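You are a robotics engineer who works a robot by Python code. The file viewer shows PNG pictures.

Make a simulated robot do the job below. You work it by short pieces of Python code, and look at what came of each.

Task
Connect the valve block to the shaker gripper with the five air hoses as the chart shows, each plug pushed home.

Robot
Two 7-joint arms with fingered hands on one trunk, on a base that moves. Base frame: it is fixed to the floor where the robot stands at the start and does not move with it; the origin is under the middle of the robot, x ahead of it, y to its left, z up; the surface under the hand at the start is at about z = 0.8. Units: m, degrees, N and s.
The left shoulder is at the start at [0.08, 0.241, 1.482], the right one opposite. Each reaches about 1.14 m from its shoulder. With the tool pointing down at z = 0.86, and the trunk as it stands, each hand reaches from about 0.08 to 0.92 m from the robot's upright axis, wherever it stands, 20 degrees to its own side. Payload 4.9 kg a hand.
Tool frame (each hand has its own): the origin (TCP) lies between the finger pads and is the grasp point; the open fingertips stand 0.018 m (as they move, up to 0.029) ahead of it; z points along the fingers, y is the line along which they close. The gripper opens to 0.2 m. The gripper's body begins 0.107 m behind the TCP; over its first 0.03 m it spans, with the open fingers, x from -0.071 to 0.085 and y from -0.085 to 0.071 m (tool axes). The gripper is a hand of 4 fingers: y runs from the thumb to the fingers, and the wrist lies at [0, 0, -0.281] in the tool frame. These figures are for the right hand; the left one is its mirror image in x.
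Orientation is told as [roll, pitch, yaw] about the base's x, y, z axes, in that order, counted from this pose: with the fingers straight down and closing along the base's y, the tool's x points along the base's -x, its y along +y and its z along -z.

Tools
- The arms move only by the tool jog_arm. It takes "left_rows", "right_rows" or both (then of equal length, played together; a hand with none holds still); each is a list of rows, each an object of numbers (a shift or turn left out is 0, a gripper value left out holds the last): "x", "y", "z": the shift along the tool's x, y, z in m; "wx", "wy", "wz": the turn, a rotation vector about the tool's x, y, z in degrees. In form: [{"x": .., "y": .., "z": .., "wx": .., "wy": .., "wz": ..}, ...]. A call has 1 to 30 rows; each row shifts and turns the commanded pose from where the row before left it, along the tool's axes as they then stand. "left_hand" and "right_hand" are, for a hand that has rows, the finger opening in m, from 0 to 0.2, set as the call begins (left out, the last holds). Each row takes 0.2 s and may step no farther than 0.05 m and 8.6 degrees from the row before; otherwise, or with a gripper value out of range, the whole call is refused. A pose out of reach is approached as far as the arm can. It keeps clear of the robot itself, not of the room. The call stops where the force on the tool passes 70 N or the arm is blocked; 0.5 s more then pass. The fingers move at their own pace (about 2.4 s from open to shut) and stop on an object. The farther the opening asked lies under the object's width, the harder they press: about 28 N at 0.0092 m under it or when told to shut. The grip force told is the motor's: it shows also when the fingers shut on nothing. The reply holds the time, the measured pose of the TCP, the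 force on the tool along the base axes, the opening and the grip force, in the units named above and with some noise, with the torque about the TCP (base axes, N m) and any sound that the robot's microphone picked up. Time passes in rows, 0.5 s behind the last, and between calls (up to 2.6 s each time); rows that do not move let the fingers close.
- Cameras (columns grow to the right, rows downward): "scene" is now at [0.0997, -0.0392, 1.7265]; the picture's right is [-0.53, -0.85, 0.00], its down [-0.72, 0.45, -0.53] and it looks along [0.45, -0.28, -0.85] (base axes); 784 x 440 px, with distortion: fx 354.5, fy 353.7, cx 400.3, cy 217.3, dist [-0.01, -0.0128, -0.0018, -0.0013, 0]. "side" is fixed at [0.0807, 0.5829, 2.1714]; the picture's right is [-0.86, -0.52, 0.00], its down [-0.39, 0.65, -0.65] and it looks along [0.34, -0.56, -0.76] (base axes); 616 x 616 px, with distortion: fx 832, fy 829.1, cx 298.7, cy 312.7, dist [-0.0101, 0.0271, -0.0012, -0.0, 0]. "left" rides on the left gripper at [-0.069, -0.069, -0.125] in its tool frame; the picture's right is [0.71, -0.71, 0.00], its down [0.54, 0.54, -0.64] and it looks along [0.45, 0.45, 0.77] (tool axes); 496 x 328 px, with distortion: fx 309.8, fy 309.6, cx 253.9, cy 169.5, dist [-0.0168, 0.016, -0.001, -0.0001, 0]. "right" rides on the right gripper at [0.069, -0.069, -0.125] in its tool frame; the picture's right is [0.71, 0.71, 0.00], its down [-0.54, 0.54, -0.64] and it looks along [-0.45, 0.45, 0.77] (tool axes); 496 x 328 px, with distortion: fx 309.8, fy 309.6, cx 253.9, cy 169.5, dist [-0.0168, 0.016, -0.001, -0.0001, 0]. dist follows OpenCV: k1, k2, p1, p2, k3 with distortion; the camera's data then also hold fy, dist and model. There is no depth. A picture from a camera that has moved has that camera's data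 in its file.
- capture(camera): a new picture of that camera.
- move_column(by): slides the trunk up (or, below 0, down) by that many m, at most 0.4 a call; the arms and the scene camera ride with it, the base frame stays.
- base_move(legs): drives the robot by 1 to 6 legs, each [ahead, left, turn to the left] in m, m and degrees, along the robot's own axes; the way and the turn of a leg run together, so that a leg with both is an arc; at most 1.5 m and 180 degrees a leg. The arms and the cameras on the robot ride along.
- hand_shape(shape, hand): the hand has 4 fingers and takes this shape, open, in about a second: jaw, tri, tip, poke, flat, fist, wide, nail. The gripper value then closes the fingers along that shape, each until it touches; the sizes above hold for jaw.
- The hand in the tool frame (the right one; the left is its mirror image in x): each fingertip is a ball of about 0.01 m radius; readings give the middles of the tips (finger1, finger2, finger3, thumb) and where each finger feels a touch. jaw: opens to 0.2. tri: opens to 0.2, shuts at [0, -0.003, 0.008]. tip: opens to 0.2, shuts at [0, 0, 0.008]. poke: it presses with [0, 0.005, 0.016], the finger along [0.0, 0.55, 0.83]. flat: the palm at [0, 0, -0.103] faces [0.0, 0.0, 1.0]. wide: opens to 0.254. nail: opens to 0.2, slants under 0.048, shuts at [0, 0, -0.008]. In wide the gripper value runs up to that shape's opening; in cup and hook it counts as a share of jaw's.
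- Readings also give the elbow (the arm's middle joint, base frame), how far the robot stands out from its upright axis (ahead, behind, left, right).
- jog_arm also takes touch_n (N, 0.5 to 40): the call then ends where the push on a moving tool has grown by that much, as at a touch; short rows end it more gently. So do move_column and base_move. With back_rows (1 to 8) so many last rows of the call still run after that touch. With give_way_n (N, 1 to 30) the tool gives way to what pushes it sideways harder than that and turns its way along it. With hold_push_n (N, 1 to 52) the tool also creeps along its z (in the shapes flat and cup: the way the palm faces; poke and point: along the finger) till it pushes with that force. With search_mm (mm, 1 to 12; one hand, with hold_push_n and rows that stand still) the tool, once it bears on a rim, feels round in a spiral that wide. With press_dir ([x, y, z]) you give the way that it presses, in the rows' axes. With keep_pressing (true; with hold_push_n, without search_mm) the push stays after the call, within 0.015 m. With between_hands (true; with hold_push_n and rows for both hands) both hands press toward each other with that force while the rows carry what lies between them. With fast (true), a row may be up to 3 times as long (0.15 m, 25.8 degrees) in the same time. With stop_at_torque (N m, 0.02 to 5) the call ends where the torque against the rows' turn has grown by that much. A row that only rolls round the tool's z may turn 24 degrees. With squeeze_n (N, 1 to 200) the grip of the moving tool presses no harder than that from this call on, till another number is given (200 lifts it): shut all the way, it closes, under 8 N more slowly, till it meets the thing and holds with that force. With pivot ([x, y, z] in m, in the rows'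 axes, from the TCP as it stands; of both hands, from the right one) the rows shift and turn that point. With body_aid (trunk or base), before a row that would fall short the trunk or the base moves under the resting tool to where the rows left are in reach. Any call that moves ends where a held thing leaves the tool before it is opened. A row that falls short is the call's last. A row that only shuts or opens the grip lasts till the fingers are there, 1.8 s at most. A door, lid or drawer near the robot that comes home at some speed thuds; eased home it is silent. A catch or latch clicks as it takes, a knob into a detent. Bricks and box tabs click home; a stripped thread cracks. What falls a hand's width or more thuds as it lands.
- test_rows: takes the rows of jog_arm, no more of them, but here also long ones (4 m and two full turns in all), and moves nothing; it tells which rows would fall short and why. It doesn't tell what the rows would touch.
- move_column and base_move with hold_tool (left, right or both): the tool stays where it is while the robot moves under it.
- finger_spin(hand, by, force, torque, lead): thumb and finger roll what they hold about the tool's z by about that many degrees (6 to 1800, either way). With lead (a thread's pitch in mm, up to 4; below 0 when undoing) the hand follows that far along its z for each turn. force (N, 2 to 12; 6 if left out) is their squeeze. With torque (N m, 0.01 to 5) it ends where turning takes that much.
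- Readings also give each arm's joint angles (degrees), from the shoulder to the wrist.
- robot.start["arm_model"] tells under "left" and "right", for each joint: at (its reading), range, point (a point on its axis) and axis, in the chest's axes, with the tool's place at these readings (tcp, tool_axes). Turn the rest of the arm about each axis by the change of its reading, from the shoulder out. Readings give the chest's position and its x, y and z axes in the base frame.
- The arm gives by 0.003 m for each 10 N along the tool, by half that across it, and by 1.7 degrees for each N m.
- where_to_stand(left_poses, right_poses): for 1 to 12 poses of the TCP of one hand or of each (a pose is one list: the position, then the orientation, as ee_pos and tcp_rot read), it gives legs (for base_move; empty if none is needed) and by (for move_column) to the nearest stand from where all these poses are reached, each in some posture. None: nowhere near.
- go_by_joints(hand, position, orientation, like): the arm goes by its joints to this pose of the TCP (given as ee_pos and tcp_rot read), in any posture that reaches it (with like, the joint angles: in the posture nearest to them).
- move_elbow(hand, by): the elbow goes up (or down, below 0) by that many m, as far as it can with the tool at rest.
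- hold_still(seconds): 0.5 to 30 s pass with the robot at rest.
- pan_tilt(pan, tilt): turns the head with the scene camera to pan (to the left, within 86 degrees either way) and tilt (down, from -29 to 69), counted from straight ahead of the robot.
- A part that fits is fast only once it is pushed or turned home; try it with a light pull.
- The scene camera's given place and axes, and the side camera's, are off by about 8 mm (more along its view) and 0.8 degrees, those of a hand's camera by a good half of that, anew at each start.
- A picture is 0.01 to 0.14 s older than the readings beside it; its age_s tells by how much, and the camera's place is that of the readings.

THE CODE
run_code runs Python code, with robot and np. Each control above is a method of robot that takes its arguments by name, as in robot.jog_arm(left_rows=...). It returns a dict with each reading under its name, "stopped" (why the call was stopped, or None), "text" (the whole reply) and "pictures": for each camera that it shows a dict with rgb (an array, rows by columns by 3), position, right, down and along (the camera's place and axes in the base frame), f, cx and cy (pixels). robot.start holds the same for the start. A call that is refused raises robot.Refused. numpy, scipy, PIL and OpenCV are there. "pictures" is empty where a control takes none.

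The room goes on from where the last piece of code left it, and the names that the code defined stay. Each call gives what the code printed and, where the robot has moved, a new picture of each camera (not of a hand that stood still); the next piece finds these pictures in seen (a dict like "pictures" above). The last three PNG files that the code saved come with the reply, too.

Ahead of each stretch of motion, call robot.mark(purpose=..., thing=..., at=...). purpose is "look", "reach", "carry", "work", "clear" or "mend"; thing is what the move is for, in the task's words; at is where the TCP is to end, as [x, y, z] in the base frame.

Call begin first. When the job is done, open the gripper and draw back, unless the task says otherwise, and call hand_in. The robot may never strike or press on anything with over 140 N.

Request:
begin()

```text
The code runs in /workdir/runs/start0.
time_s: 0.0
left_ee_pos: [0.5482, 0.4404, 1.1999]
left_tcp_rot: [0.0, 0.0, -0.1]
left_force: [1.4, -0.3, 0.2]
left_moment: [-0.02, 0.02, -0.01]
left_opening: 0.1999
left_gripper_force: 0.1
left_shape: jaw
left_fingertips: [[-0.1096, 0.0005, 0.0076], [0.0001, 0.1096, 0.0075], [0.1098, 0.0001, 0.0085], [0.0003, -0.1096, 0.0081]]
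left_joint angles: [79.6, 86.1, -87.4, 119.7, 87.8, -94.1, 130.0]
left_elbow: [0.2003, 0.6719, 1.4524]
right_ee_pos: [0.6176, -0.4703, 1.1151]
right_tcp_rot: [0.0, 0.1, 0.0]
right_force: [1.0, -0.8, -0.3]
right_moment: [0.01, -0.04, 0.03]
right_opening: 0.1998
right_gripper_force: 0.1
right_shape: jaw
right_fingertips: [[0.1095, 0.0001, 0.0083], [-0.0001, 0.1084, 0.0076], [-0.1084, 0.0, 0.0079], [0.0006, -0.1103, 0.0079]]
right_joint angles: [69.9, 55.4, -69.6, 105.8, 58.6, -115.4, -67.8]
right_elbow: [0.2471, -0.5806, 1.2396]
trunk travel left (down, up): [-0.5, 0.34]
robot x, y, heading: [-0.0007, 0.0011, -0.1]
stands out: [0.737, 0.3, 0.754, 0.671]
chest position: [0.0043, 0.0001, 1.4816]
chest axes: [[1.0, 0.0, -0.0036], [0.0, 1.0, -0.0002], [0.0036, 0.0002, 1.0]]
head pan, tilt: [-31.9, 57.7]
at 0 s; pictures: scene, right, left, side
```

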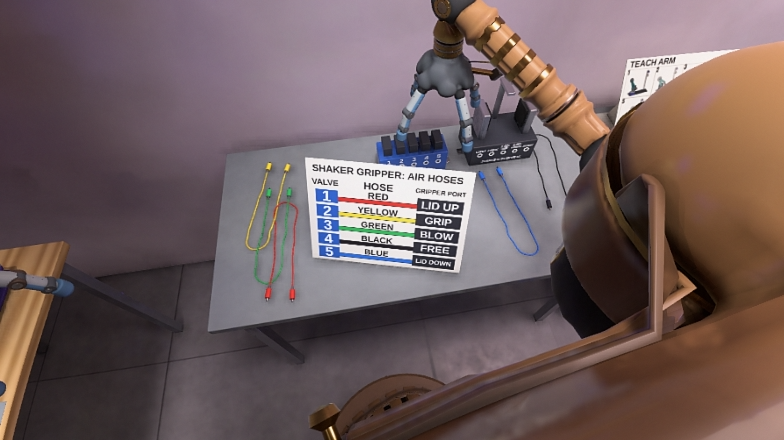

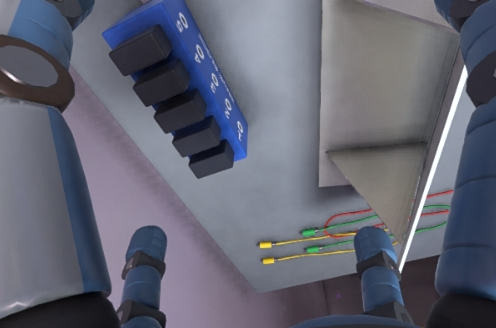

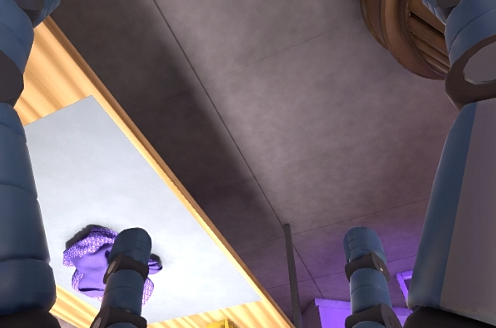

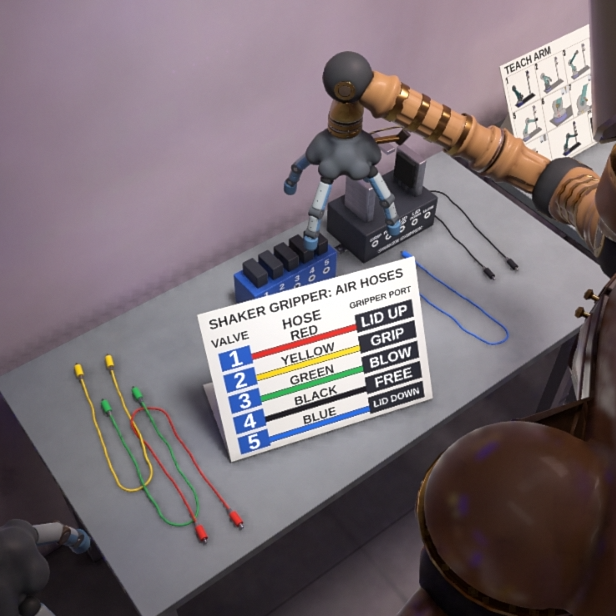

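```python
import numpy as np, cv2
from PIL import Image
S=robot.start
print(S.keys())
for k,v in S['pictures'].items():
    print(k,{a:(b if a!='rgb' else b.shape) for a,b in v.items()})
def save(img,name,scale=1,crop=None):
    im=Image.fromarray(img)
    if crop: im=im.crop(crop)
    if scale!=1: im=im.resize((int(im.width*scale),int(im.height*scale)),Image.BICUBIC)
    im.save(name)
P0=S['pictures']
save(P0['scene']['rgb'],'a.png',4,(340,60,600,280))
save(P0['side']['rgb'],'b.png',4,(220,120,540,360))
save(P0['right']['rgb'],'c.png',2.5)
print(S['arm_model'])
```

```text
dict_keys(['stopped', 'text', 'time_s', 'left_ee_pos', 'left_tcp_rot', 'left_force', 'left_moment', 'left_opening', 'left_gripper_force', 'left_shape', 'left_fingertips', 'left_joint angles', 'left_elbow', 'right_ee_pos', 'right_tcp_rot', 'right_force', 'right_moment', 'right_opening', 'right_gripper_force', 'right_shape', 'right_fingertips', 'right_joint angles', 'right_elbow', 'trunk travel left (down, up)', 'robot x, y, heading', 'stands out', 'chest position', 'chest axes', 'head pan, tilt', 'pictures', 'arm_model'])
scene {'position': array([ 0.0997, -0.0392,  1.7265]), 'right': array([-0.5284, -0.849 ,  0.002 ]), 'down': array([-0.7199,  0.4468, -0.5312]), 'along': array([ 0.45  , -0.2821, -0.8473]), 'f': 354.5, 'cx': 400.3, 'cy': 217.3, 'fy': 353.7, 'dist': array([-0.01  , -0.0128, -0.0018, -0.0013,  0.    ]), 'model': 'radial', 'age_s': 0.048, 'rgb': (440, 784, 3)}
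right {'position': array([ 0.5482, -0.5385,  1.2399]), 'right': array([-7.078e-01,  7.064e-01,  3.000e-04]), 'down': array([0.5419, 0.5427, 0.6419]), 'along': array([ 0.4533,  0.4545, -0.7668]), 'f': 309.8, 'cx': 253.9, 'cy': 169.5, 'fy': 309.6, 'dist': array([-0.0168,  0.016 , -0.001 , -0.0001,  0.    ]), 'model': 'radial', 'age_s': 0.052, 'rgb': (328, 496, 3)}
left {'position': array([0.6178, 0.3711, 1.3254]), 'right': array([-7.061e-01, -7.081e-01,  1.000e-04]), 'down': array([-0.5419,  0.5405,  0.6436]), 'along': array([-0.4557,  0.4544, -0.7654]), 'f': 309.8, 'cx': 253.9, 'cy': 169.5, 'fy': 309.6, 'dist': array([-0.0168,  0.016 , -0.001 , -0.0001,  0.    ]), 'model': 'radial', 'age_s': 0.026, 'rgb': (328, 496, 3)}
side {'position': array([0.0807, 0.5829, 2.1714]), 'right': array([-0.857 , -0.5153,  0.    ]), 'down': array([-0.3908,  0.6499, -0.6519]), 'along': array([ 0.3359, -0.5587, -0.7583]), 'f': 832.0, 'cx': 298.7, 'cy': 312.7, 'fy': 829.1, 'dist': array([-0.0101,  0.0271, -0.0012, -0.    ,  0.    ]), 'model': 'radial', 'age_s': 0.1, 'rgb': (616, 616, 3)}
{'left': {'at': [79.58, 86.08, -87.4, 119.75, 87.79, -94.09, 130.03], 'range': [[-107.0, 107.0], [-66.0, 124.0], [-147.0, 147.0], [2.0, 147.0], [-164.0, 164.0], [-115.0, 115.0], [-172.0, 172.0]], 'point': [[0.0743, 0.2407, 0.1108], [0.0747, 0.2407, 0.0005], [0.0989, 0.3723, -0.0086], [0.1961, 0.6721, -0.0277], [0.3237, 0.6191, -0.0191], [0.5381, 0.4391, 0.0021], [0.5385, 0.4391, -0.0679]], 'axis': [[-0.0036, -0.0002, 1.0], [0.9835, -0.1808, 0.0035], [-0.1806, -0.9812, 0.0675], [0.0358, -0.0751, -0.9965], [-0.7637, 0.6411, -0.0758], [-0.6427, -0.7661, -0.004], [-0.006, -0.0002, 1.0]], 'slides': [False, False, False, False, False, False, False], 'tcp': [0.5398, 0.4392, -0.2786], 'tool_axes': [[-1.0, -0.0007, -0.006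], [-0.0007, 1.0, 0.0002], [0.006, 0.0002, -1.0]]}, 'right': {'at': [69.9, 55.37, -69.63, 105.79, 58.63, -115.37, -67.81], 'range': [[-107.0, 107.0], [-66.0, 124.0], [-147.0, 147.0], [2.0, 147.0], [-164.0, 164.0], [-115.0, 115.0], [-172.0, 172.0]], 'point': [[0.0743, -0.2412, 0.1107], [0.0747, -0.2412, 0.0004], [0.1129, -0.3448, -0.0758], [0.2413, -0.581, -0.2414], [0.3735, -0.5652, -0.2035], [0.6076, -0.4693, -0.0819], [0.608, -0.4693, -0.1519]], 'axis': [[0.0036, 0.0002, -1.0], [-0.9391, -0.3437, -0.0034], [0.2848, -0.7726, -0.5674], [-0.1465, -0.6201, 0.7708], [0.834, 0.3416, 0.4333], [0.3779, -0.9258, 0.0023], [0.0059, -0.0001, -1.0]], 'slides': [False, False, False, False, False, False, False], 'tcp': [0.6092, -0.4693, -0.3626], 'tool_axes': [[-1.0, -0.0003, -0.0059], [-0.0003, 1.0, -0.0001], [0.0059, -0.0001, -1.0]]}}
at 0 s; pictures: a.png, b.png, c.png
```

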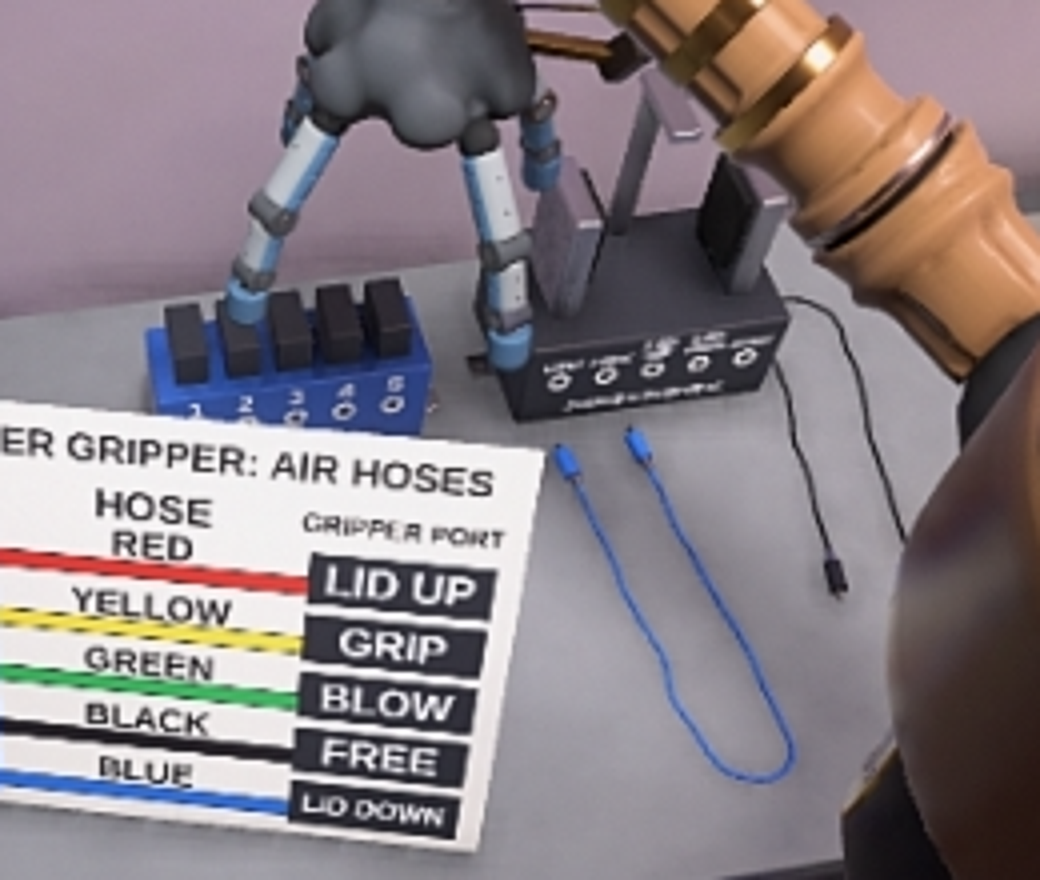

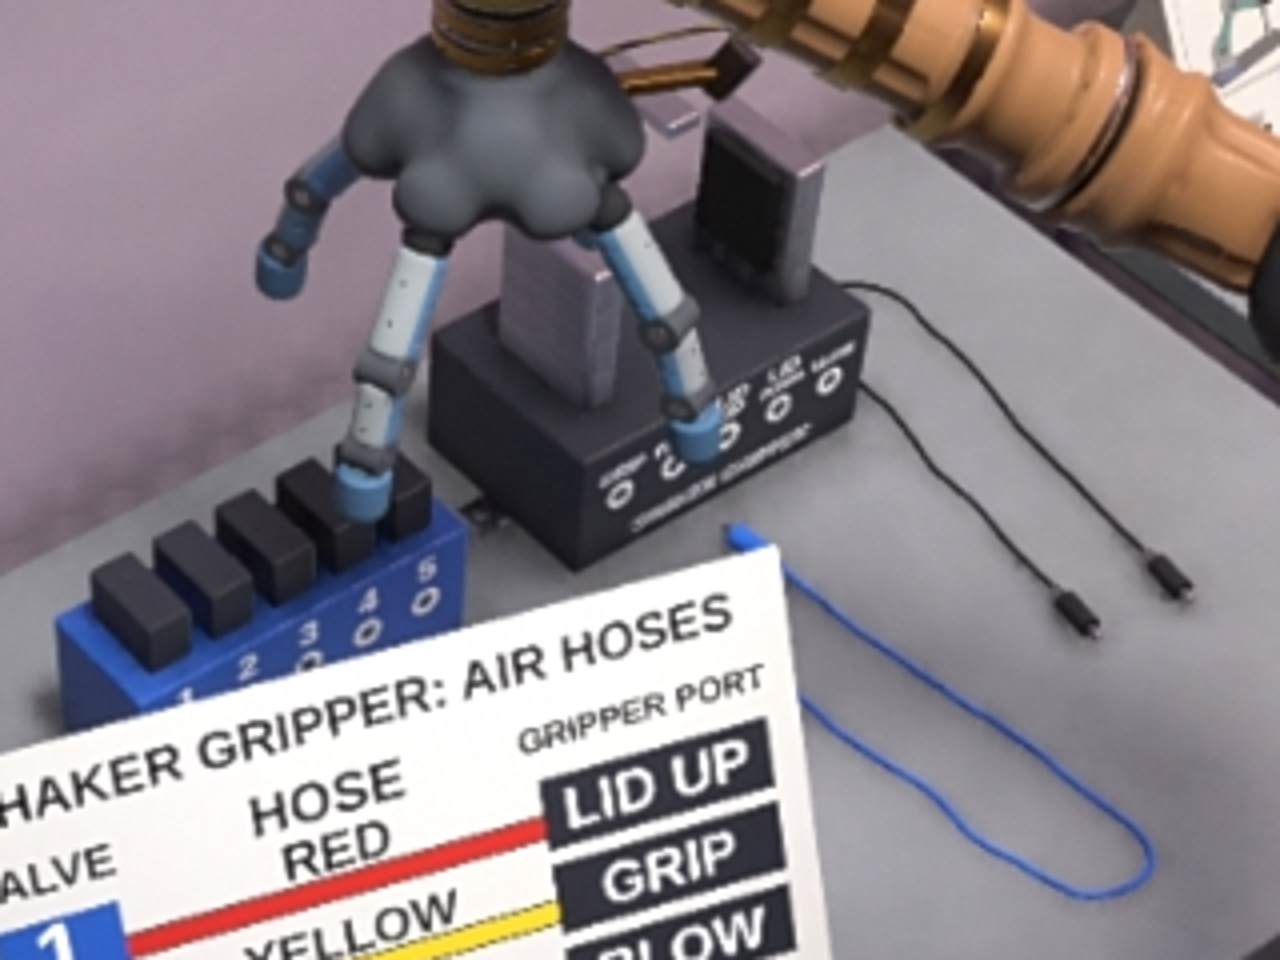

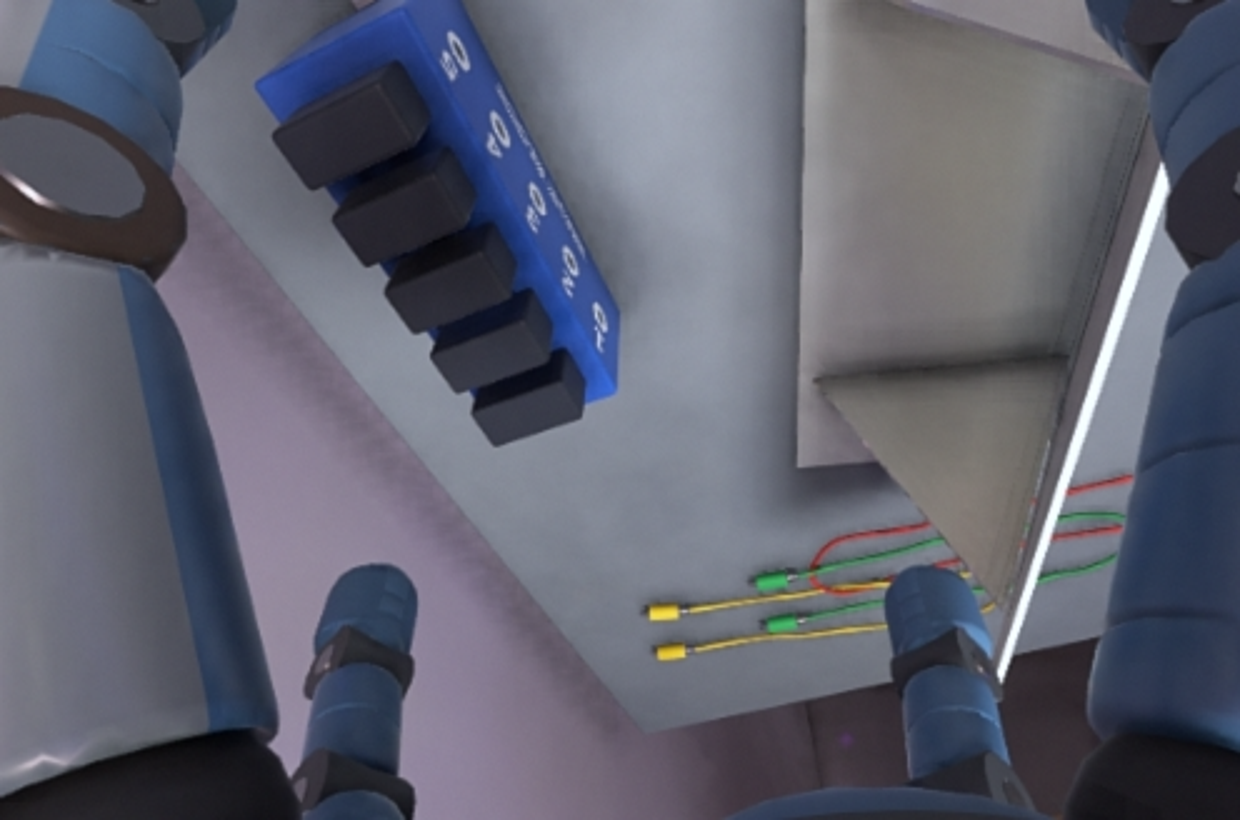

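```python
from scipy.spatial.transform import Rotation as Rot
np.set_printoptions(precision=4,suppress=True)
def Kof(c): return np.array([[c['f'],0,c['cx']],[0,c['fy'],c['cy']],[0,0,1.]])
def Rof(c):
    R=np.stack([c['right'],c['down'],c['along']],1)
    u,s,vt=np.linalg.svd(R); return u@vt
def ray(c,uv):
    p=cv2.undistortPoints(np.array([[uv]],float),Kof(c),np.array(c['dist'],float))[0,0]
    d=Rof(c)@np.array([p[0],p[1],1.]); return np.array(c['position'],float),d/np.linalg.norm(d)
def onz(c,uv,z):
    o,d=ray(c,uv); return o+d*(z-o[2])/d[2]
def proj(c,P):
    P=np.atleast_2d(np.array(P,float)); q=(P-c['position'])@Rof(c)
    uv,_=cv2.projectPoints(q,np.zeros(3),np.zeros(3),Kof(c),np.array(c['dist'],float)); return uv[:,0]
def tri(obs):
    A=np.zeros((3,3));b=np.zeros(3)
    for c,uv in obs:
        o,d=ray(c,uv);M=np.eye(3)-np.outer(d,d);A+=M;b+=M@o
    p=np.linalg.solve(A,b)
    return p,[np.round(proj(c,p)[0]-uv,1) for c,uv in obs]
def grid(img,name,crop,scale,step=10):
    im=Image.fromarray(img).crop(crop); im=im.resize((int(im.width*scale),int(im.height*scale)),Image.BICUBIC)
    a=np.array(im).copy()
    for x in range((crop[0]//step+1)*step,crop[2],step):
        X=int((x-crop[0]+.5)*scale); cv2.line(a,(X,0),(X,8),(255,255,0),1); cv2.putText(a,str(x),(X-12,20),0,.35,(255,255,0),1)
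    for y in range((crop[1]//step+1)*step,crop[3],step):
        Y=int((y-crop[1]+.5)*scale); cv2.line(a,(0,Y),(8,Y),(255,255,0),1); cv2.putText(a,str(y),(10,Y+4),0,.35,(255,255,0),1)
    Image.fromarray(a).save(name)
sc,sd,rc=P0['scene'],P0['side'],P0['right']
for n,o in dict(
 tabFL=[(sc,(227,154)),(sd,(0,375)),(rc,(258,293))],
 tabNL=[(sc,(209,331)),(sd,(147,615))],
 yel1=[(sc,(268.5,166)),(sd,(78,371)),(rc,(268,261))],
 yel2=[(sc,(287,167.5)),(sd,(109.5,361)),(rc,(265,245))],
 gr1=[(sc,(268.5,192)),(sd,(106,407)),(rc,(312,250))],
 gr2=[(sc,(289.5,191)),(sd,(137.5,394)),(rc,(308.5,232.5))],
 red1=[(sc,(268,294)),(sd,(201,533))],
 red2=[(sc,(292.5,294)),(sd,(236.5,519))],
 chTL=[(sc,(305,157)),(sd,(197,314))],
 chTR=[(sc,(476.5,172)),(sd,(414.5,256))],
 chBL=[(sc,(313,258)),(sd,(231,461))],
 chBR=[(sc,(459,273)),(sd,(432,400))],
 v5=[(sc,(340+392/4-.5,60+403/4-.5)),(sd,(220+426/4-.5,120+600/4-.5)),(rc,(457/2.5-.5,51/2.5-.5))],
 v4=[(sc,(340+344/4-.5,60+410/4-.5)),(sd,(220+368/4-.5,120+632/4-.5)),(rc,(499/2.5-.5,129/2.5-.5))],
 g1=[(sc,(340+560/4-.5,60+381/4-.5)),(sd,(220+620/4-.5,120+494/4-.5))],
 g5=[(sc,(340+745/4-.5,60+357/4-.5)),(sd,(220+829/4-.5,120+379/4-.5))],
 blue2=[(sc,(340+638/4-.5,60+445/4-.5)),(sd,(220+745/4-.5,120+539/4-.5))],
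 blk1=[(sc,(340+834/4-.5,60+574/4-.5)),(sd,(220+1076/4-.5,120+612/4-.5))],
 ).items():
    print(n,*tri(o))
grid(sc['rgb'],'a.png',(200,140,330,320),6)
grid(sd['rgb'],'b.png',(50,340,270,560),5)
```

```text
tabFL [1.1111 0.0329 0.8125] [array([-1.7,  1.7]), array([ 2.7, -0.6]), array([-2.2,  1.2])]
tabNL [0.5721 0.2637 0.7696] [array([-0. , -0.2]), array([0.2, 0.2])]
yel1 [ 0.9846 -0.0627  0.8127] [array([-3.3,  2.6]), array([ 3.9, -3.1]), array([-2.8,  0.3])]
yel2 [ 0.945 -0.114  0.814] [array([-2.9,  2.4]), array([ 3.5, -2.7]), array([-2.7,  0.5])]
gr1 [ 0.8808 -0.0241  0.8132] [array([-3.3,  3. ]), array([ 3.4, -4.2]), array([-2.6, -0. ])]
gr2 [ 0.8465 -0.0812  0.8148] [array([-3.4,  3.4]), array([ 3.6, -4.6]), array([-2.9,  0.3])]
red1 [0.5838 0.0928 0.7702] [array([0.2, 1. ]), array([-0.9, -1.3])]
red2 [0.5467 0.035  0.7681] [array([0.3, 1.6]), array([-1.5, -2.1])]
chTL [ 0.7369 -0.1538  1.0459] [array([-0. ,  1.6]), array([-0.6, -2.2])]
chTR [ 0.4719 -0.4944  1.0391] [array([-0.3,  2.5]), array([-0.9, -3.1])]
chBL [ 0.6221 -0.0611  0.7666] [array([0.1, 0.8]), array([-0.7, -1.1])]
chBR [ 0.3582 -0.411   0.7398] [array([0.6, 1.7]), array([-1.7, -1.8])]
v5 [ 0.6754 -0.5307  0.861 ] [array([-2.3,  2.5]), array([ 2.1, -3.3]), array([-2.8,  0.2])]
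v4 [ 0.6905 -0.4949  0.8595] [array([-2.3,  2.5]), array([ 2.3, -3.2]), array([-2.8,  0.5])]
g1 [ 0.6462 -0.6961  0.8182] [array([-0.4,  2.3]), array([-0.6, -3.3])]
g5 [ 0.5836 -0.8473  0.8194] [array([-0.7,  2.3]), array([-0.3, -3.3])]
blue2 [ 0.5857 -0.7482  0.765 ] [array([-0.2,  1.8]), array([-0.7, -2.5])]
blk1 [ 0.399  -0.8103  0.7478] [array([0.1, 2.2]), array([-1.4, -2.8])]
at 0 s; pictures: a.png, b.png
```

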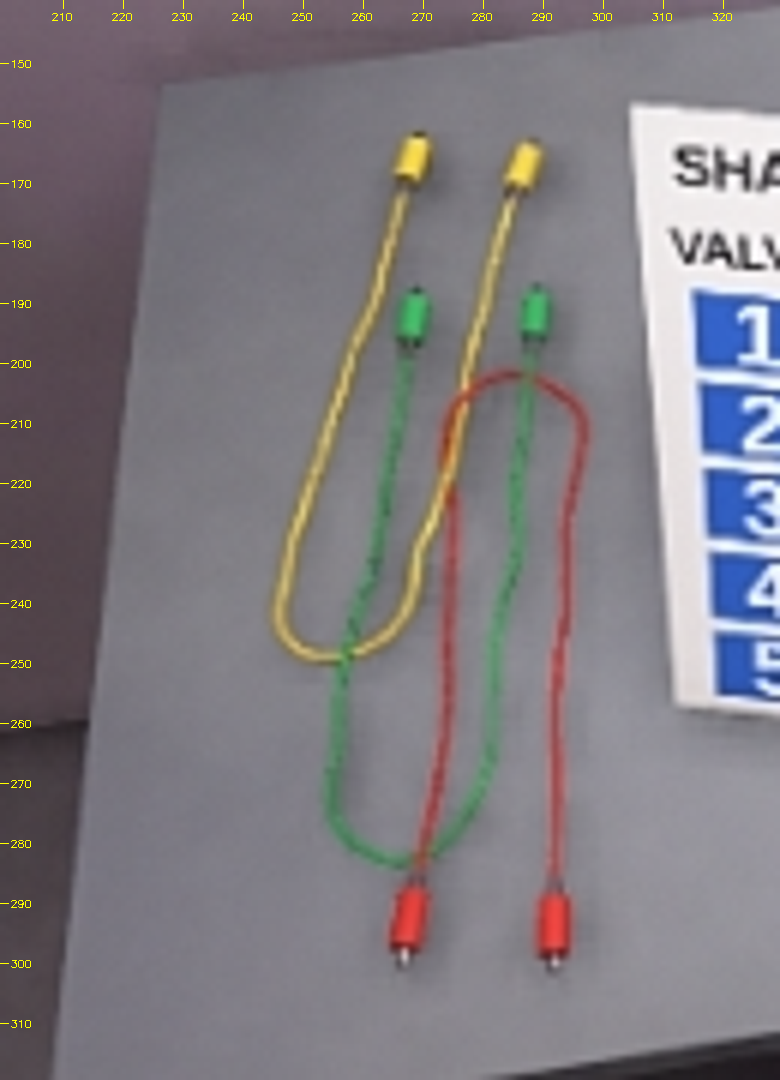

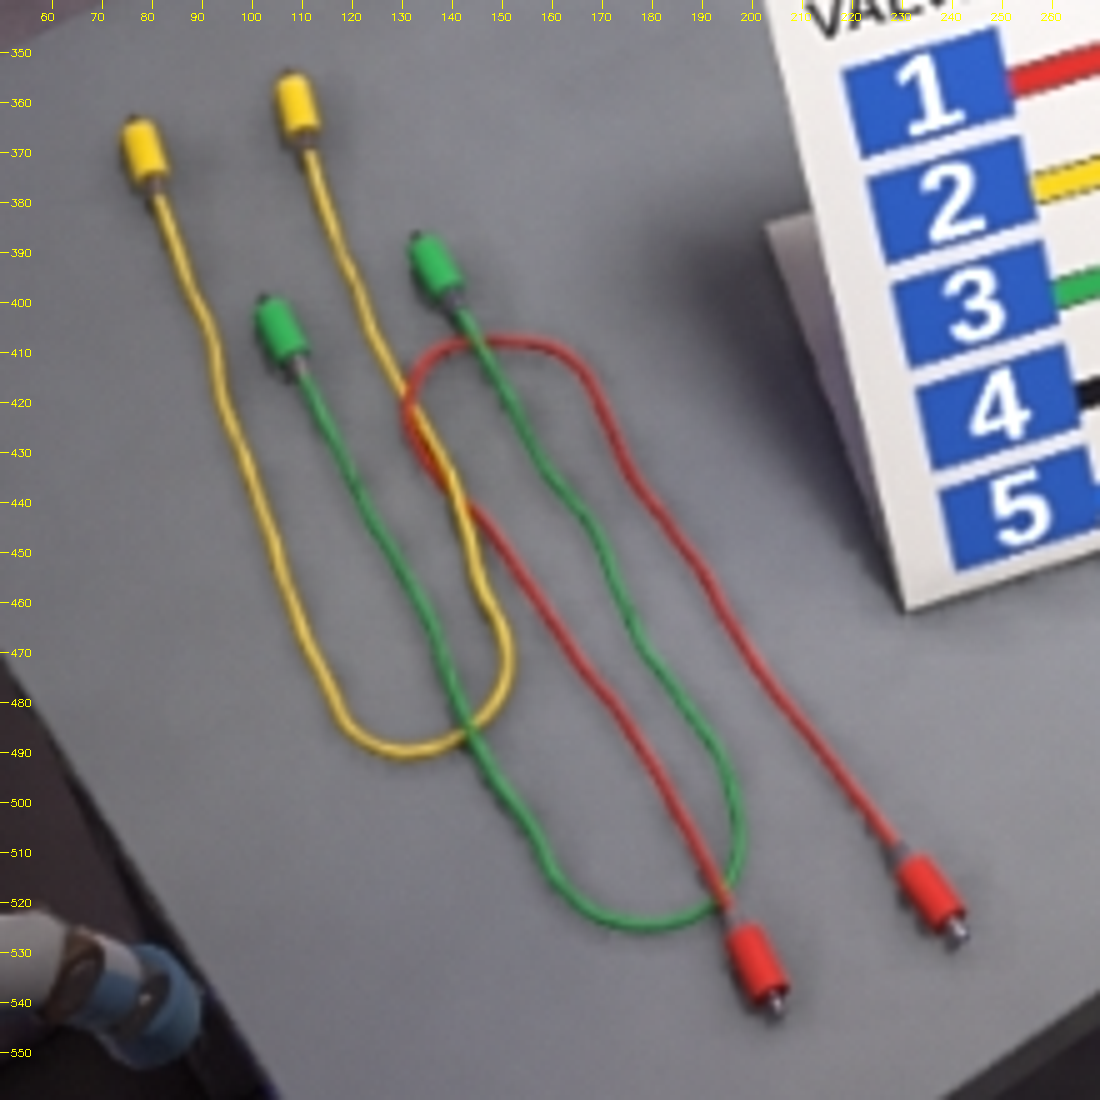

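```python
def avg(cam,n=6):
    L=[robot.capture(camera=cam) for i in range(n)]
    c=dict(L[-1]['pictures'][cam])
    c['rgb']=np.clip(np.mean([l['pictures'][cam]['rgb'].astype(float) for l in L],0)+.5,0,255).astype(np.uint8)
    for k in ('position','right','down','along'):
        c[k]=np.mean([l['pictures'][cam][k] for l in L],0)
    return c,L[-1]
sc,r=avg('scene'); sd,_=avg('side'); rc,_=avg('right'); lc,_=avg('left')
print(r['text'])
A0=dict(scene=sc,side=sd,right=rc,left=lc)
def gam(img,g=0.6): return (255*(img/255.)**g).astype(np.uint8)
grid(gam(sc['rgb']),'a.png',(370,70,560,200),7)
grid(gam(sd['rgb']),'b.png',(225,120,455,310),6)
grid(gam(rc['rgb']),'c.png',(90,0,360,200),5)
```

```text
taken
at 0 s; pictures: a.png, b.png, c.png
```

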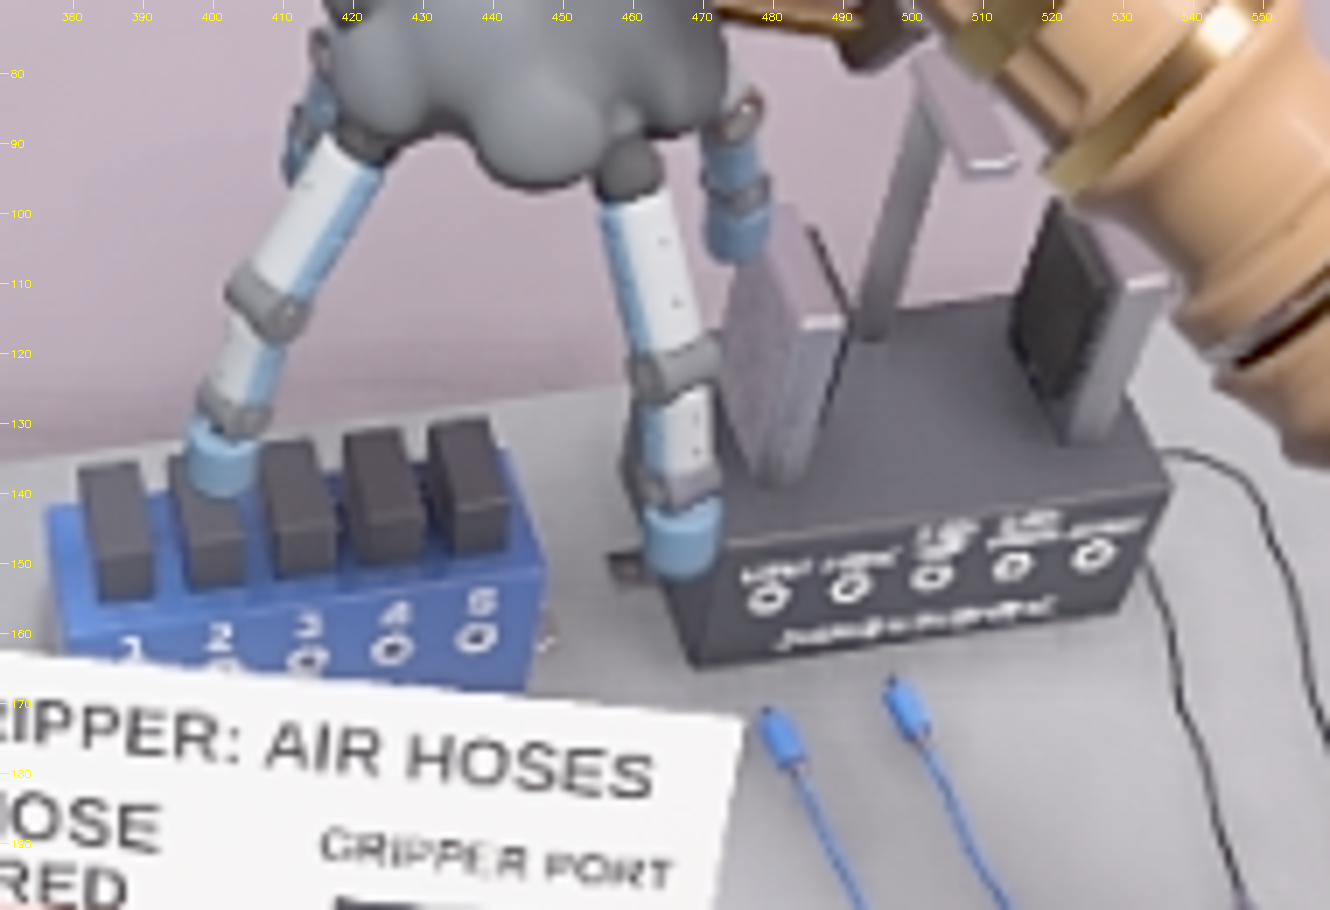

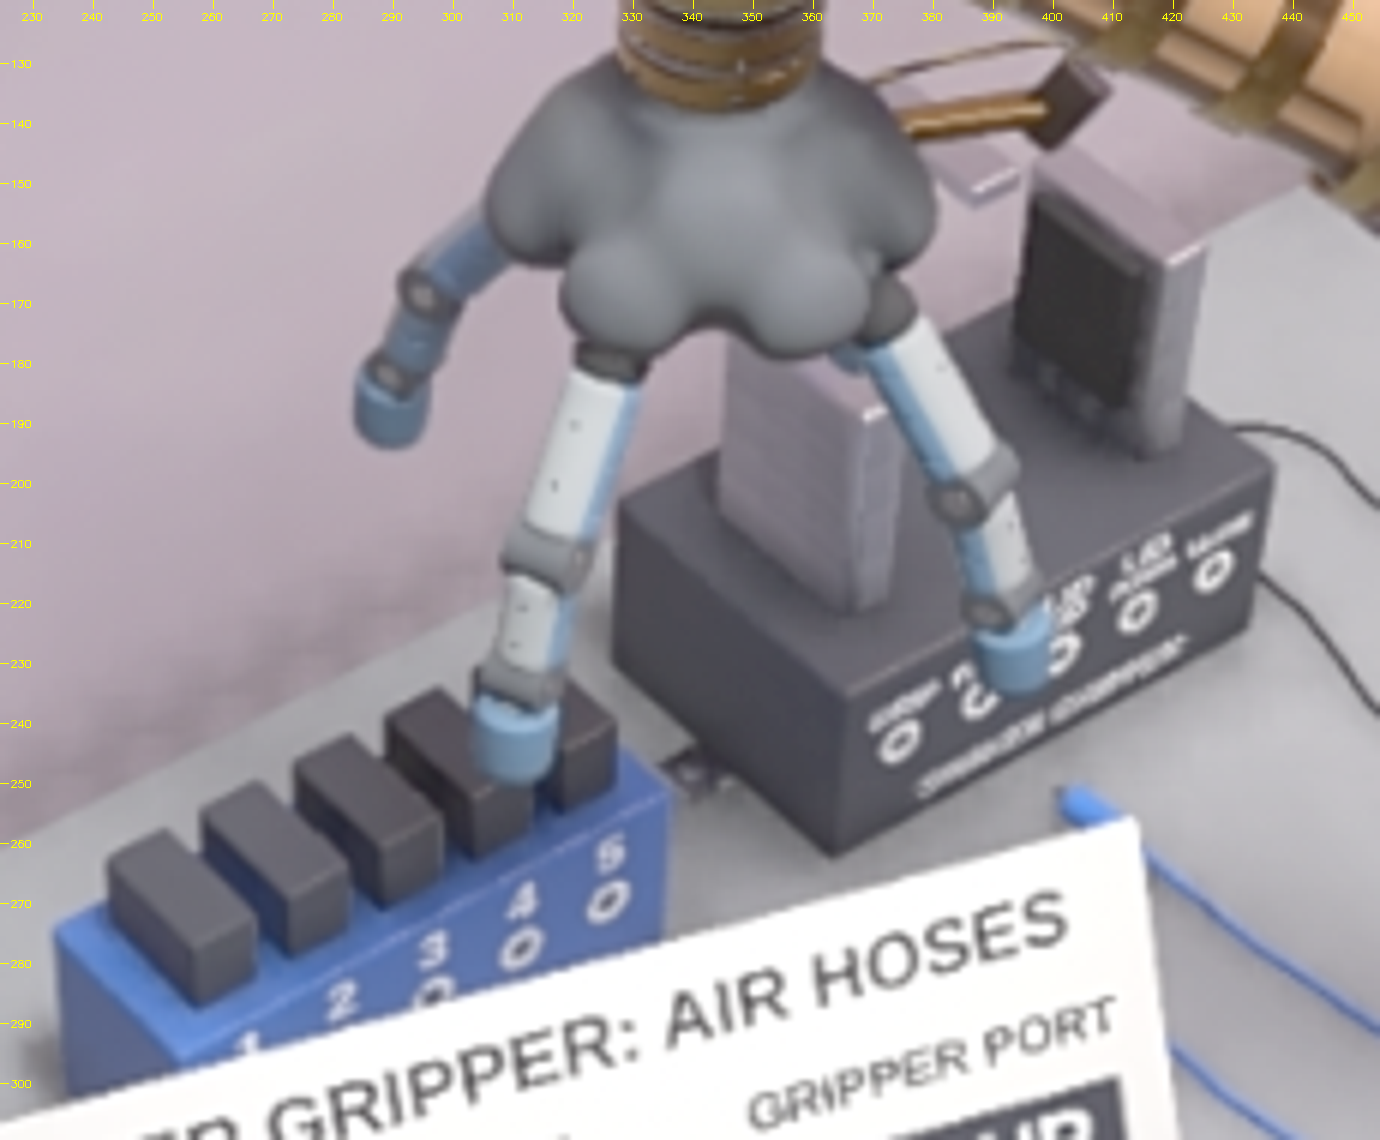

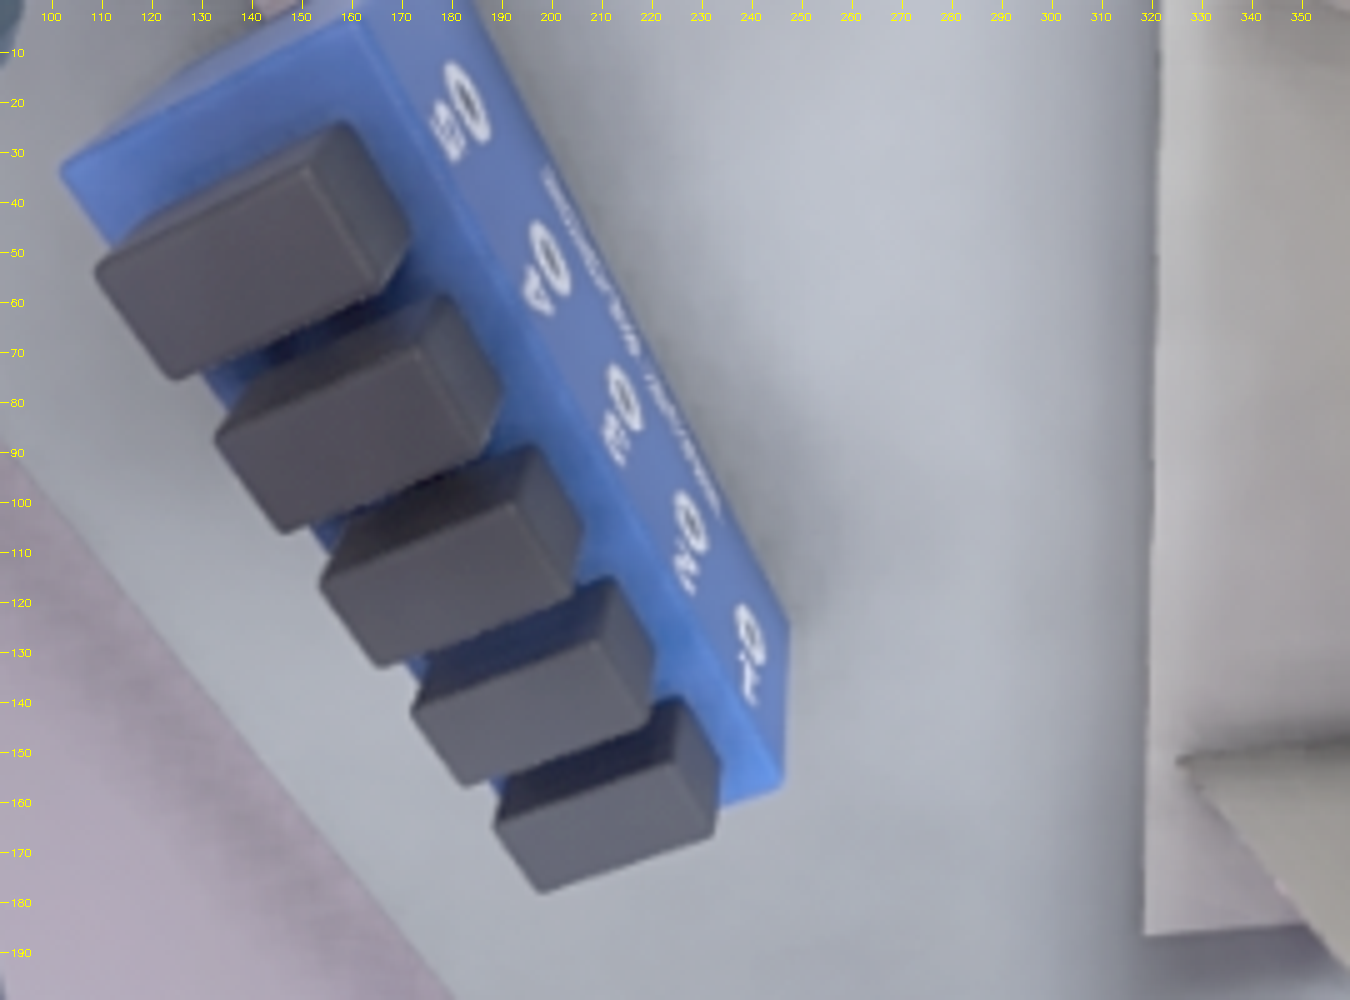

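```python
from scipy.optimize import least_squares
def cs(X,Y): return (X/7+370-.5,Y/7+70-.5)
def cd(X,Y): return (X/6+225-.5,Y/6+120-.5)
def cr(X,Y): return (X/5+90-.5,Y/5-.5)
OBS={'scene':dict(vTBL=cs(47,507),vTBR=cs(508,450),vTFR=cs(545,560),v5=cs(476,637),v4=cs(392,648),v3=cs(307,662),c1BL=cs(78,467),c1BR=cs(136,461),c5BL=cs(427,424),c5BR=cs(487,418),
  gBFL=cs(693,668),gBFR=cs(1117,611),gTFR=cs(1170,486),g1=cs(768,598),g2=cs(851,587),g3=cs(932,576),g4=cs(1012,565),g5=cs(1093,554),jLL=cs(806,320),jRL=cs(1128,283),jRR=cs(1165,279),lidL=cs(972,162),lidR=cs(1016,158),chTR=cs(743,718),
  p_b1=cs(782,738),p_b2=cs(907,710),p_y1=(268.3,165.8),p_y2=(286.8,167),p_g1=(268.4,192.3),p_g2=(288.8,191.7),p_r1=(267.8,292.8),p_r2=(291.9,293.5),t_FL=(226.3,153.2),chTL=(304.3,156.7),chBL=(312,257.3),chBR=(459,273),p_k1=(340+834/4-.5,60+574/4-.5)),
 'side':dict(vTBL=cd(55,930),vTFL=cd(182,1060),vTFR=cd(672,790),v5=cd(608,902),v4=cd(521,947),v3=cd(433,997),c1BL=cd(107,860),c1BR=cd(163,829),c1FL=cd(196,950),c1FR=cd(255,918),
  gTBL=cd(617,503),gBBL=cd(613,663),gBFL=cd(835,858),gTFL=cd(845,697),gTFR=cd(1275,465),gBFR=cd(1250,625),g1=cd(899,742),g4=cd(1137,611),g5=cd(1213,570),jLL=cd(863,416),jRL=cd(1167,263),jRR=cd(1203,246),lidL=cd(972,195),lidR=cd(1017,174),chTR=cd(1136,815),
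  p_y1=(78.3,369.5),p_y2=(108.9,360.3),p_g1=(105.7,405.7),p_g2=(136.6,392.6),p_r1=(201,532),p_r2=(235.7,517.5),chTL=(197,314),chBL=(230.5,461.5),chBR=(432,400),p_k1=(220+1076/4-.5,120+612/4-.5),p_k2=(220+1170/4-.5,120+575/4-.5)),
 'right':dict(vTBR=cr(60,172),vTFR=cr(355,20),vTFL=cr(783,783),vBFL=cr(790,625),v5=cr(467,103),v4=cr(549,258),v3=cr(624,397),v2=cr(690,523),v1=cr(750,636),c5BR=cr(95,270),c5BL=cr(175,381),c5FR=cr(308,168),c1BL=cr(543,893),c1BR=cr(494,826),c1FL=cr(713,836),c1FR=cr(670,770),
  p_y1=(671/2.5-.5,652/2.5-.5),p_y2=(663/2.5-.5,611/2.5-.5),p_g1=(781/2.5-.5,624/2.5-.5),p_g2=(771/2.5-.5,581/2.5-.5),t_FL=(646/2.5-.5,733/2.5-.5),t_chBL=cr(1143,936))}
par0=dict(zt=.8,pr=.009,vx=.70,vy=-.46,va=-22.,vh=.06,vH=.09,vW=.11,vD=.08,vp=.04,cH=.12,cw=.012,cf=.01,cb=.07,gx=.62,gy=-.74,ga=-22.,gh=.06,gH=.09,gW=.11,gD=.14,gp=.04)
free=['jLL','jRL','jRR','lidL','lidR','chTR','chTL','chBL','chBR']
flat=['p_b1','p_b2','p_y1','p_y2','p_g1','p_g2','p_r1','p_r2','p_k1','p_k2','t_FL','t_chBL']
def boxpts(p):
    Q={}
    def fr(x,y,a):
        a=np.radians(a);n=np.array([np.cos(a),np.sin(a),0]);l=np.array([-np.sin(a),np.cos(a),0])
        return lambda d,s,h: np.array([x,y,p['zt']+h])+d*n+s*l
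    for b in 'vg':
        F=fr(p[b+'x'],p[b+'y'],p[b+'a'])
        for i in range(5): Q[b+str(i+1)]=F(0,(2-i)*p[b+'p'],p[b+'h'])
        for t,h in (('T',p[b+'H']),('B',0)):
            for f,d in (('F',0),('B',p[b+'D'])):
                for s,w in (('L',1),('R',-1)): Q[b+t+f+s]=F(d,w*p[b+'W'],h)
        if b=='v':
            for i in range(5):
                for f,d in (('F',p['cf']),('B',p['cb'])):
                    for s,w in (('L',1),('R',-1)): Q['c%d'%(i+1)+f+s]=F(d,(2-i)*p['vp']+w*p['cw'],p['cH'])
    return Q
def corr(c,e):
    c2=dict(c);R=Rof(c);R2=R@Rot.from_rotvec(e[3:]).as_matrix()
    c2['position']=c['position']+R@e[:3];c2['right'],c2['down'],c2['along']=R2.T;return c2
cams=['scene','side','right'];keys=list(par0)
x0=list(par0.values())+[0]*18
for n in free: x0+=list(tri([(A0[c],OBS[c][n]) for c in cams if n in OBS[c]])[0])
for n in flat:
    c=[c for c in cams if n in OBS[c]][0]; x0+=list(onz(A0[c],OBS[c][n],.8)[:2])
def unpack(x):
    p=dict(zip(keys,x));i=len(keys);E=x[i:i+18].reshape(3,6);i+=18;Q=boxpts(p)
    for n in free: Q[n]=x[i:i+3];i+=3
    for n in flat: Q[n]=np.array([x[i],x[i+1],p['zt']+(p['pr'] if n[0]=='p' else 0.002*(n=='t_chBL'))]);i+=2
    return p,E,Q
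def res(x):
    p,E,Q=unpack(x);r=[]
    for c,e in zip(cams,E):
        C=corr(A0[c],e);ns=list(OBS[c]);r+=list(((proj(C,[Q[n] for n in ns])-np.array([OBS[c][n] for n in ns]))/.4).ravel())
        k=.6 if c=='right' else 1
        r+=list(e[:3]/(k*np.array([.005,.005,.008])))+list(e[3:]/(k*np.radians(.5)))
    r.append((p['pr']-.009)/.001);r.append((p['zt']-.8)/.01)
    return np.array(r)
o=least_squares(res,np.array(x0,float),x_scale='jac',loss='soft_l1')
p,E,Q=unpack(o.x);print(o.cost,len(o.fun));print({k:round(v,4) for k,v in p.items()})
print(E[:,:3],np.degrees(E[:,3:]))
for n in free+flat+['v1','v3','v5','g1','g3','g5']: print(n,Q[n])
cov=np.linalg.inv(o.jac.T@o.jac);print(dict(zip(keys,np.round(np.sqrt(np.diag(cov))[:len(keys)],4))))
ECAM=dict(zip(cams,E))
```

```text
26.826528884546796 210
{'zt': np.float64(0.7996), 'pr': np.float64(0.0082), 'vx': np.float64(0.7115), 'vy': np.float64(-0.4569), 'va': np.float64(-22.14), 'vh': np.float64(0.0477), 'vH': np.float64(0.0872), 'vW': np.float64(0.1083), 'vD': np.float64(0.0773), 'vp': np.float64(0.04), 'cH': np.float64(0.1217), 'cw': np.float64(0.0128), 'cf': np.float64(0.0125), 'cb': np.float64(0.065), 'gx': np.float64(0.6003), 'gy': np.float64(-0.7355), 'ga': np.float64(-21.8408), 'gh': np.float64(0.0457), 'gH': np.float64(0.0847), 'gW': np.float64(0.1079), 'gD': np.float64(0.1362), 'gp': np.float64(0.04)}
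[[-0.0036  0.0004 -0.0047]
 [ 0.0017  0.0006  0.0031]
 [-0.0007 -0.0002 -0.0007]] [[-0.6035 -0.4625  0.1351]
 [ 0.0446 -0.056  -0.1196]
 [-0.1889 -0.5495 -0.1261]]
jLL [ 0.6634 -0.6772  0.9806]
jRL [ 0.6061 -0.809   0.9829]
jRR [ 0.5978 -0.8218  0.9855]
lidL [ 0.6632 -0.7541  1.0292]
lidR [ 0.6521 -0.7672  1.0341]
chTR [ 0.4609 -0.4657  1.0641]
chTL [ 0.7206 -0.1373  1.0665]
chBL [ 0.605  -0.0427  0.8038]
chBR [ 0.345  -0.3765  0.7888]
p_b1 [ 0.5805 -0.6393  0.8078]
p_b2 [ 0.5623 -0.7001  0.8078]
p_y1 [ 0.9902 -0.0582  0.8078]
p_y2 [ 0.9518 -0.1092  0.8078]
p_g1 [ 0.8855 -0.0186  0.8078]
p_g2 [ 0.8528 -0.0749  0.8078]
p_r1 [0.568  0.1039 0.8078]
p_r2 [0.5315 0.049  0.8078]
p_k1 [ 0.3815 -0.7467  0.8078]
p_k2 [ 0.3469 -0.8014  0.8078]
t_FL [1.1285 0.0466 0.7996]
t_chBL [ 0.7558 -0.163   0.8016]
v1 [ 0.7416 -0.3828  0.8473]
v3 [ 0.7115 -0.4569  0.8473]
v5 [ 0.6813 -0.531   0.8473]
g1 [ 0.6301 -0.6612  0.8453]
g3 [ 0.6003 -0.7355  0.8453]
g5 [ 0.5705 -0.8098  0.8453]
{'zt': np.float64(0.0048), 'pr': np.float64(0.001), 'vx': np.float64(0.004), 'vy': np.float64(0.0038), 'va': np.float64(0.2971), 'vh': np.float64(0.0014), 'vH': np.float64(0.0016), 'vW': np.float64(0.0007), 'vD': np.float64(0.0009), 'vp': np.float64(0.0003), 'cH': np.float64(0.0016), 'cw': np.float64(0.0002), 'cf': np.float64(0.0006), 'cb': np.float64(0.0006), 'gx': np.float64(0.004), 'gy': np.float64(0.0049), 'ga': np.float64(0.3481), 'gh': np.float64(0.001), 'gH': np.float64(0.0012), 'gW': np.float64(0.0008), 'gD': np.float64(0.0014), 'gp': np.float64(0.0004)}
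at 0 s; pictures: none, as the robot has not moved
```

```python
TA=np.radians(-22.0);U=np.array([np.cos(TA),np.sin(TA),0]);Lf=np.array([-np.sin(TA),np.cos(TA),0]);Z=np.array([0,0,1.])
O=np.array([p['vx'],p['vy'],0.8]);RT=np.stack([U,Lf,Z],1)
def toT(P): return (np.array(P)-O)@RT
def toB(t): return O+np.array(t)@RT.T
for n in free+flat+['v1','v3','v5','g1','g3','g5']: print(n,toT(Q[n]))
print('robot',toT([0,0,.8]),'R',toT(S['right_ee_pos']),'L',toT(S['left_ee_pos']))
C0={c:corr(A0[c],ECAM[c]) for c in cams}
def ortho(c,h=0.003,ur=(-.55,.3),sr=(-.7,.75),res=.001):
    us=np.arange(ur[1],ur[0],-res);ss=np.arange(sr[1],sr[0],-res)
    uu,s2=np.meshgrid(us,ss,indexing='ij');P=toB(np.stack([uu,s2,0*uu+h],-1).reshape(-1,3))
    q=(P-c['position'])@Rof(c);x=q[:,0]/q[:,2];y=q[:,1]/q[:,2];k1,k2,p1,p2,k3=c['dist'];r2=x*x+y*y
    d=1+k1*r2+k2*r2*r2;xd=x*d+2*p1*x*y+p2*(r2+2*x*x);yd=y*d+p1*(r2+2*y*y)+2*p2*x*y
    mx=(c['f']*xd+c['cx']);my=(c['fy']*yd+c['cy']);mx[(q[:,2]<=0)|(r2>3)]=-10
    a=cv2.remap(c['rgb'],mx.reshape(uu.shape).astype('f'),my.reshape(uu.shape).astype('f'),cv2.INTER_CUBIC)
    st=.1 if res>.0005 else .02
    for s in np.arange(np.ceil(sr[0]/st)*st,sr[1],st):
        X=int(round((sr[1]-s)/res));cv2.line(a,(X,0),(X,10),(255,255,0),1);cv2.putText(a,'%.2f'%s,(X-14,22),0,.4,(255,255,0),1)
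    for u in np.arange(np.ceil(ur[0]/st)*st,ur[1],st):
        Y=int(round((ur[1]-u)/res));cv2.line(a,(0,Y),(10,Y),(255,255,0),1);cv2.putText(a,'%.2f'%u,(12,Y+4),0,.4,(255,255,0),1)
    return a
for c,n in zip(cams,'abc'): Image.fromarray(ortho(C0[c])).save(n+'.png')
```

```text
jLL [ 0.0379 -0.2222  0.1806]
jRL [ 0.0341 -0.3659  0.1829]
jRR [ 0.0313 -0.3809  0.1855]
lidL [ 0.0666 -0.2936  0.2292]
lidR [ 0.0612 -0.3099  0.2341]
chTR [-0.229  -0.102   0.2641]
chTL [-0.1113  0.2998  0.2665]
chBL [-0.2539  0.3442  0.0038]
chBR [-0.3698 -0.0627 -0.0112]
p_b1 [-0.0531 -0.2182  0.0078]
p_b2 [-0.0472 -0.2813  0.0078]
p_y1 [0.1091 0.4741 0.0078]
p_y2 [0.0926 0.4124 0.0078]
p_g1 [-0.0029  0.4716  0.0078]
p_g2 [-0.0121  0.4072  0.0078]
p_r1 [-0.3431  0.4662  0.0078]
p_r2 [-0.3564  0.4017  0.0078]
p_k1 [-0.1973 -0.3923  0.0078]
p_k2 [-0.209  -0.456   0.0078]
t_FL [ 0.198   0.6231 -0.0004]
t_chBL [-0.069   0.2891  0.0016]
v1 [0.0002 0.08   0.0473]
v3 [0.     0.     0.0473]
v5 [-0.0002 -0.08    0.0473]
g1 [ 0.0011 -0.2199  0.0453]
g3 [ 0.0013 -0.2999  0.0453]
g5 [ 0.0015 -0.38    0.0453]
robot [-0.8308  0.1571  0.    ] R [-0.082  -0.0476  0.3151] L [-0.4875  0.7708  0.3999]
at 0 s; pictures: a.png, b.png, c.png
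```

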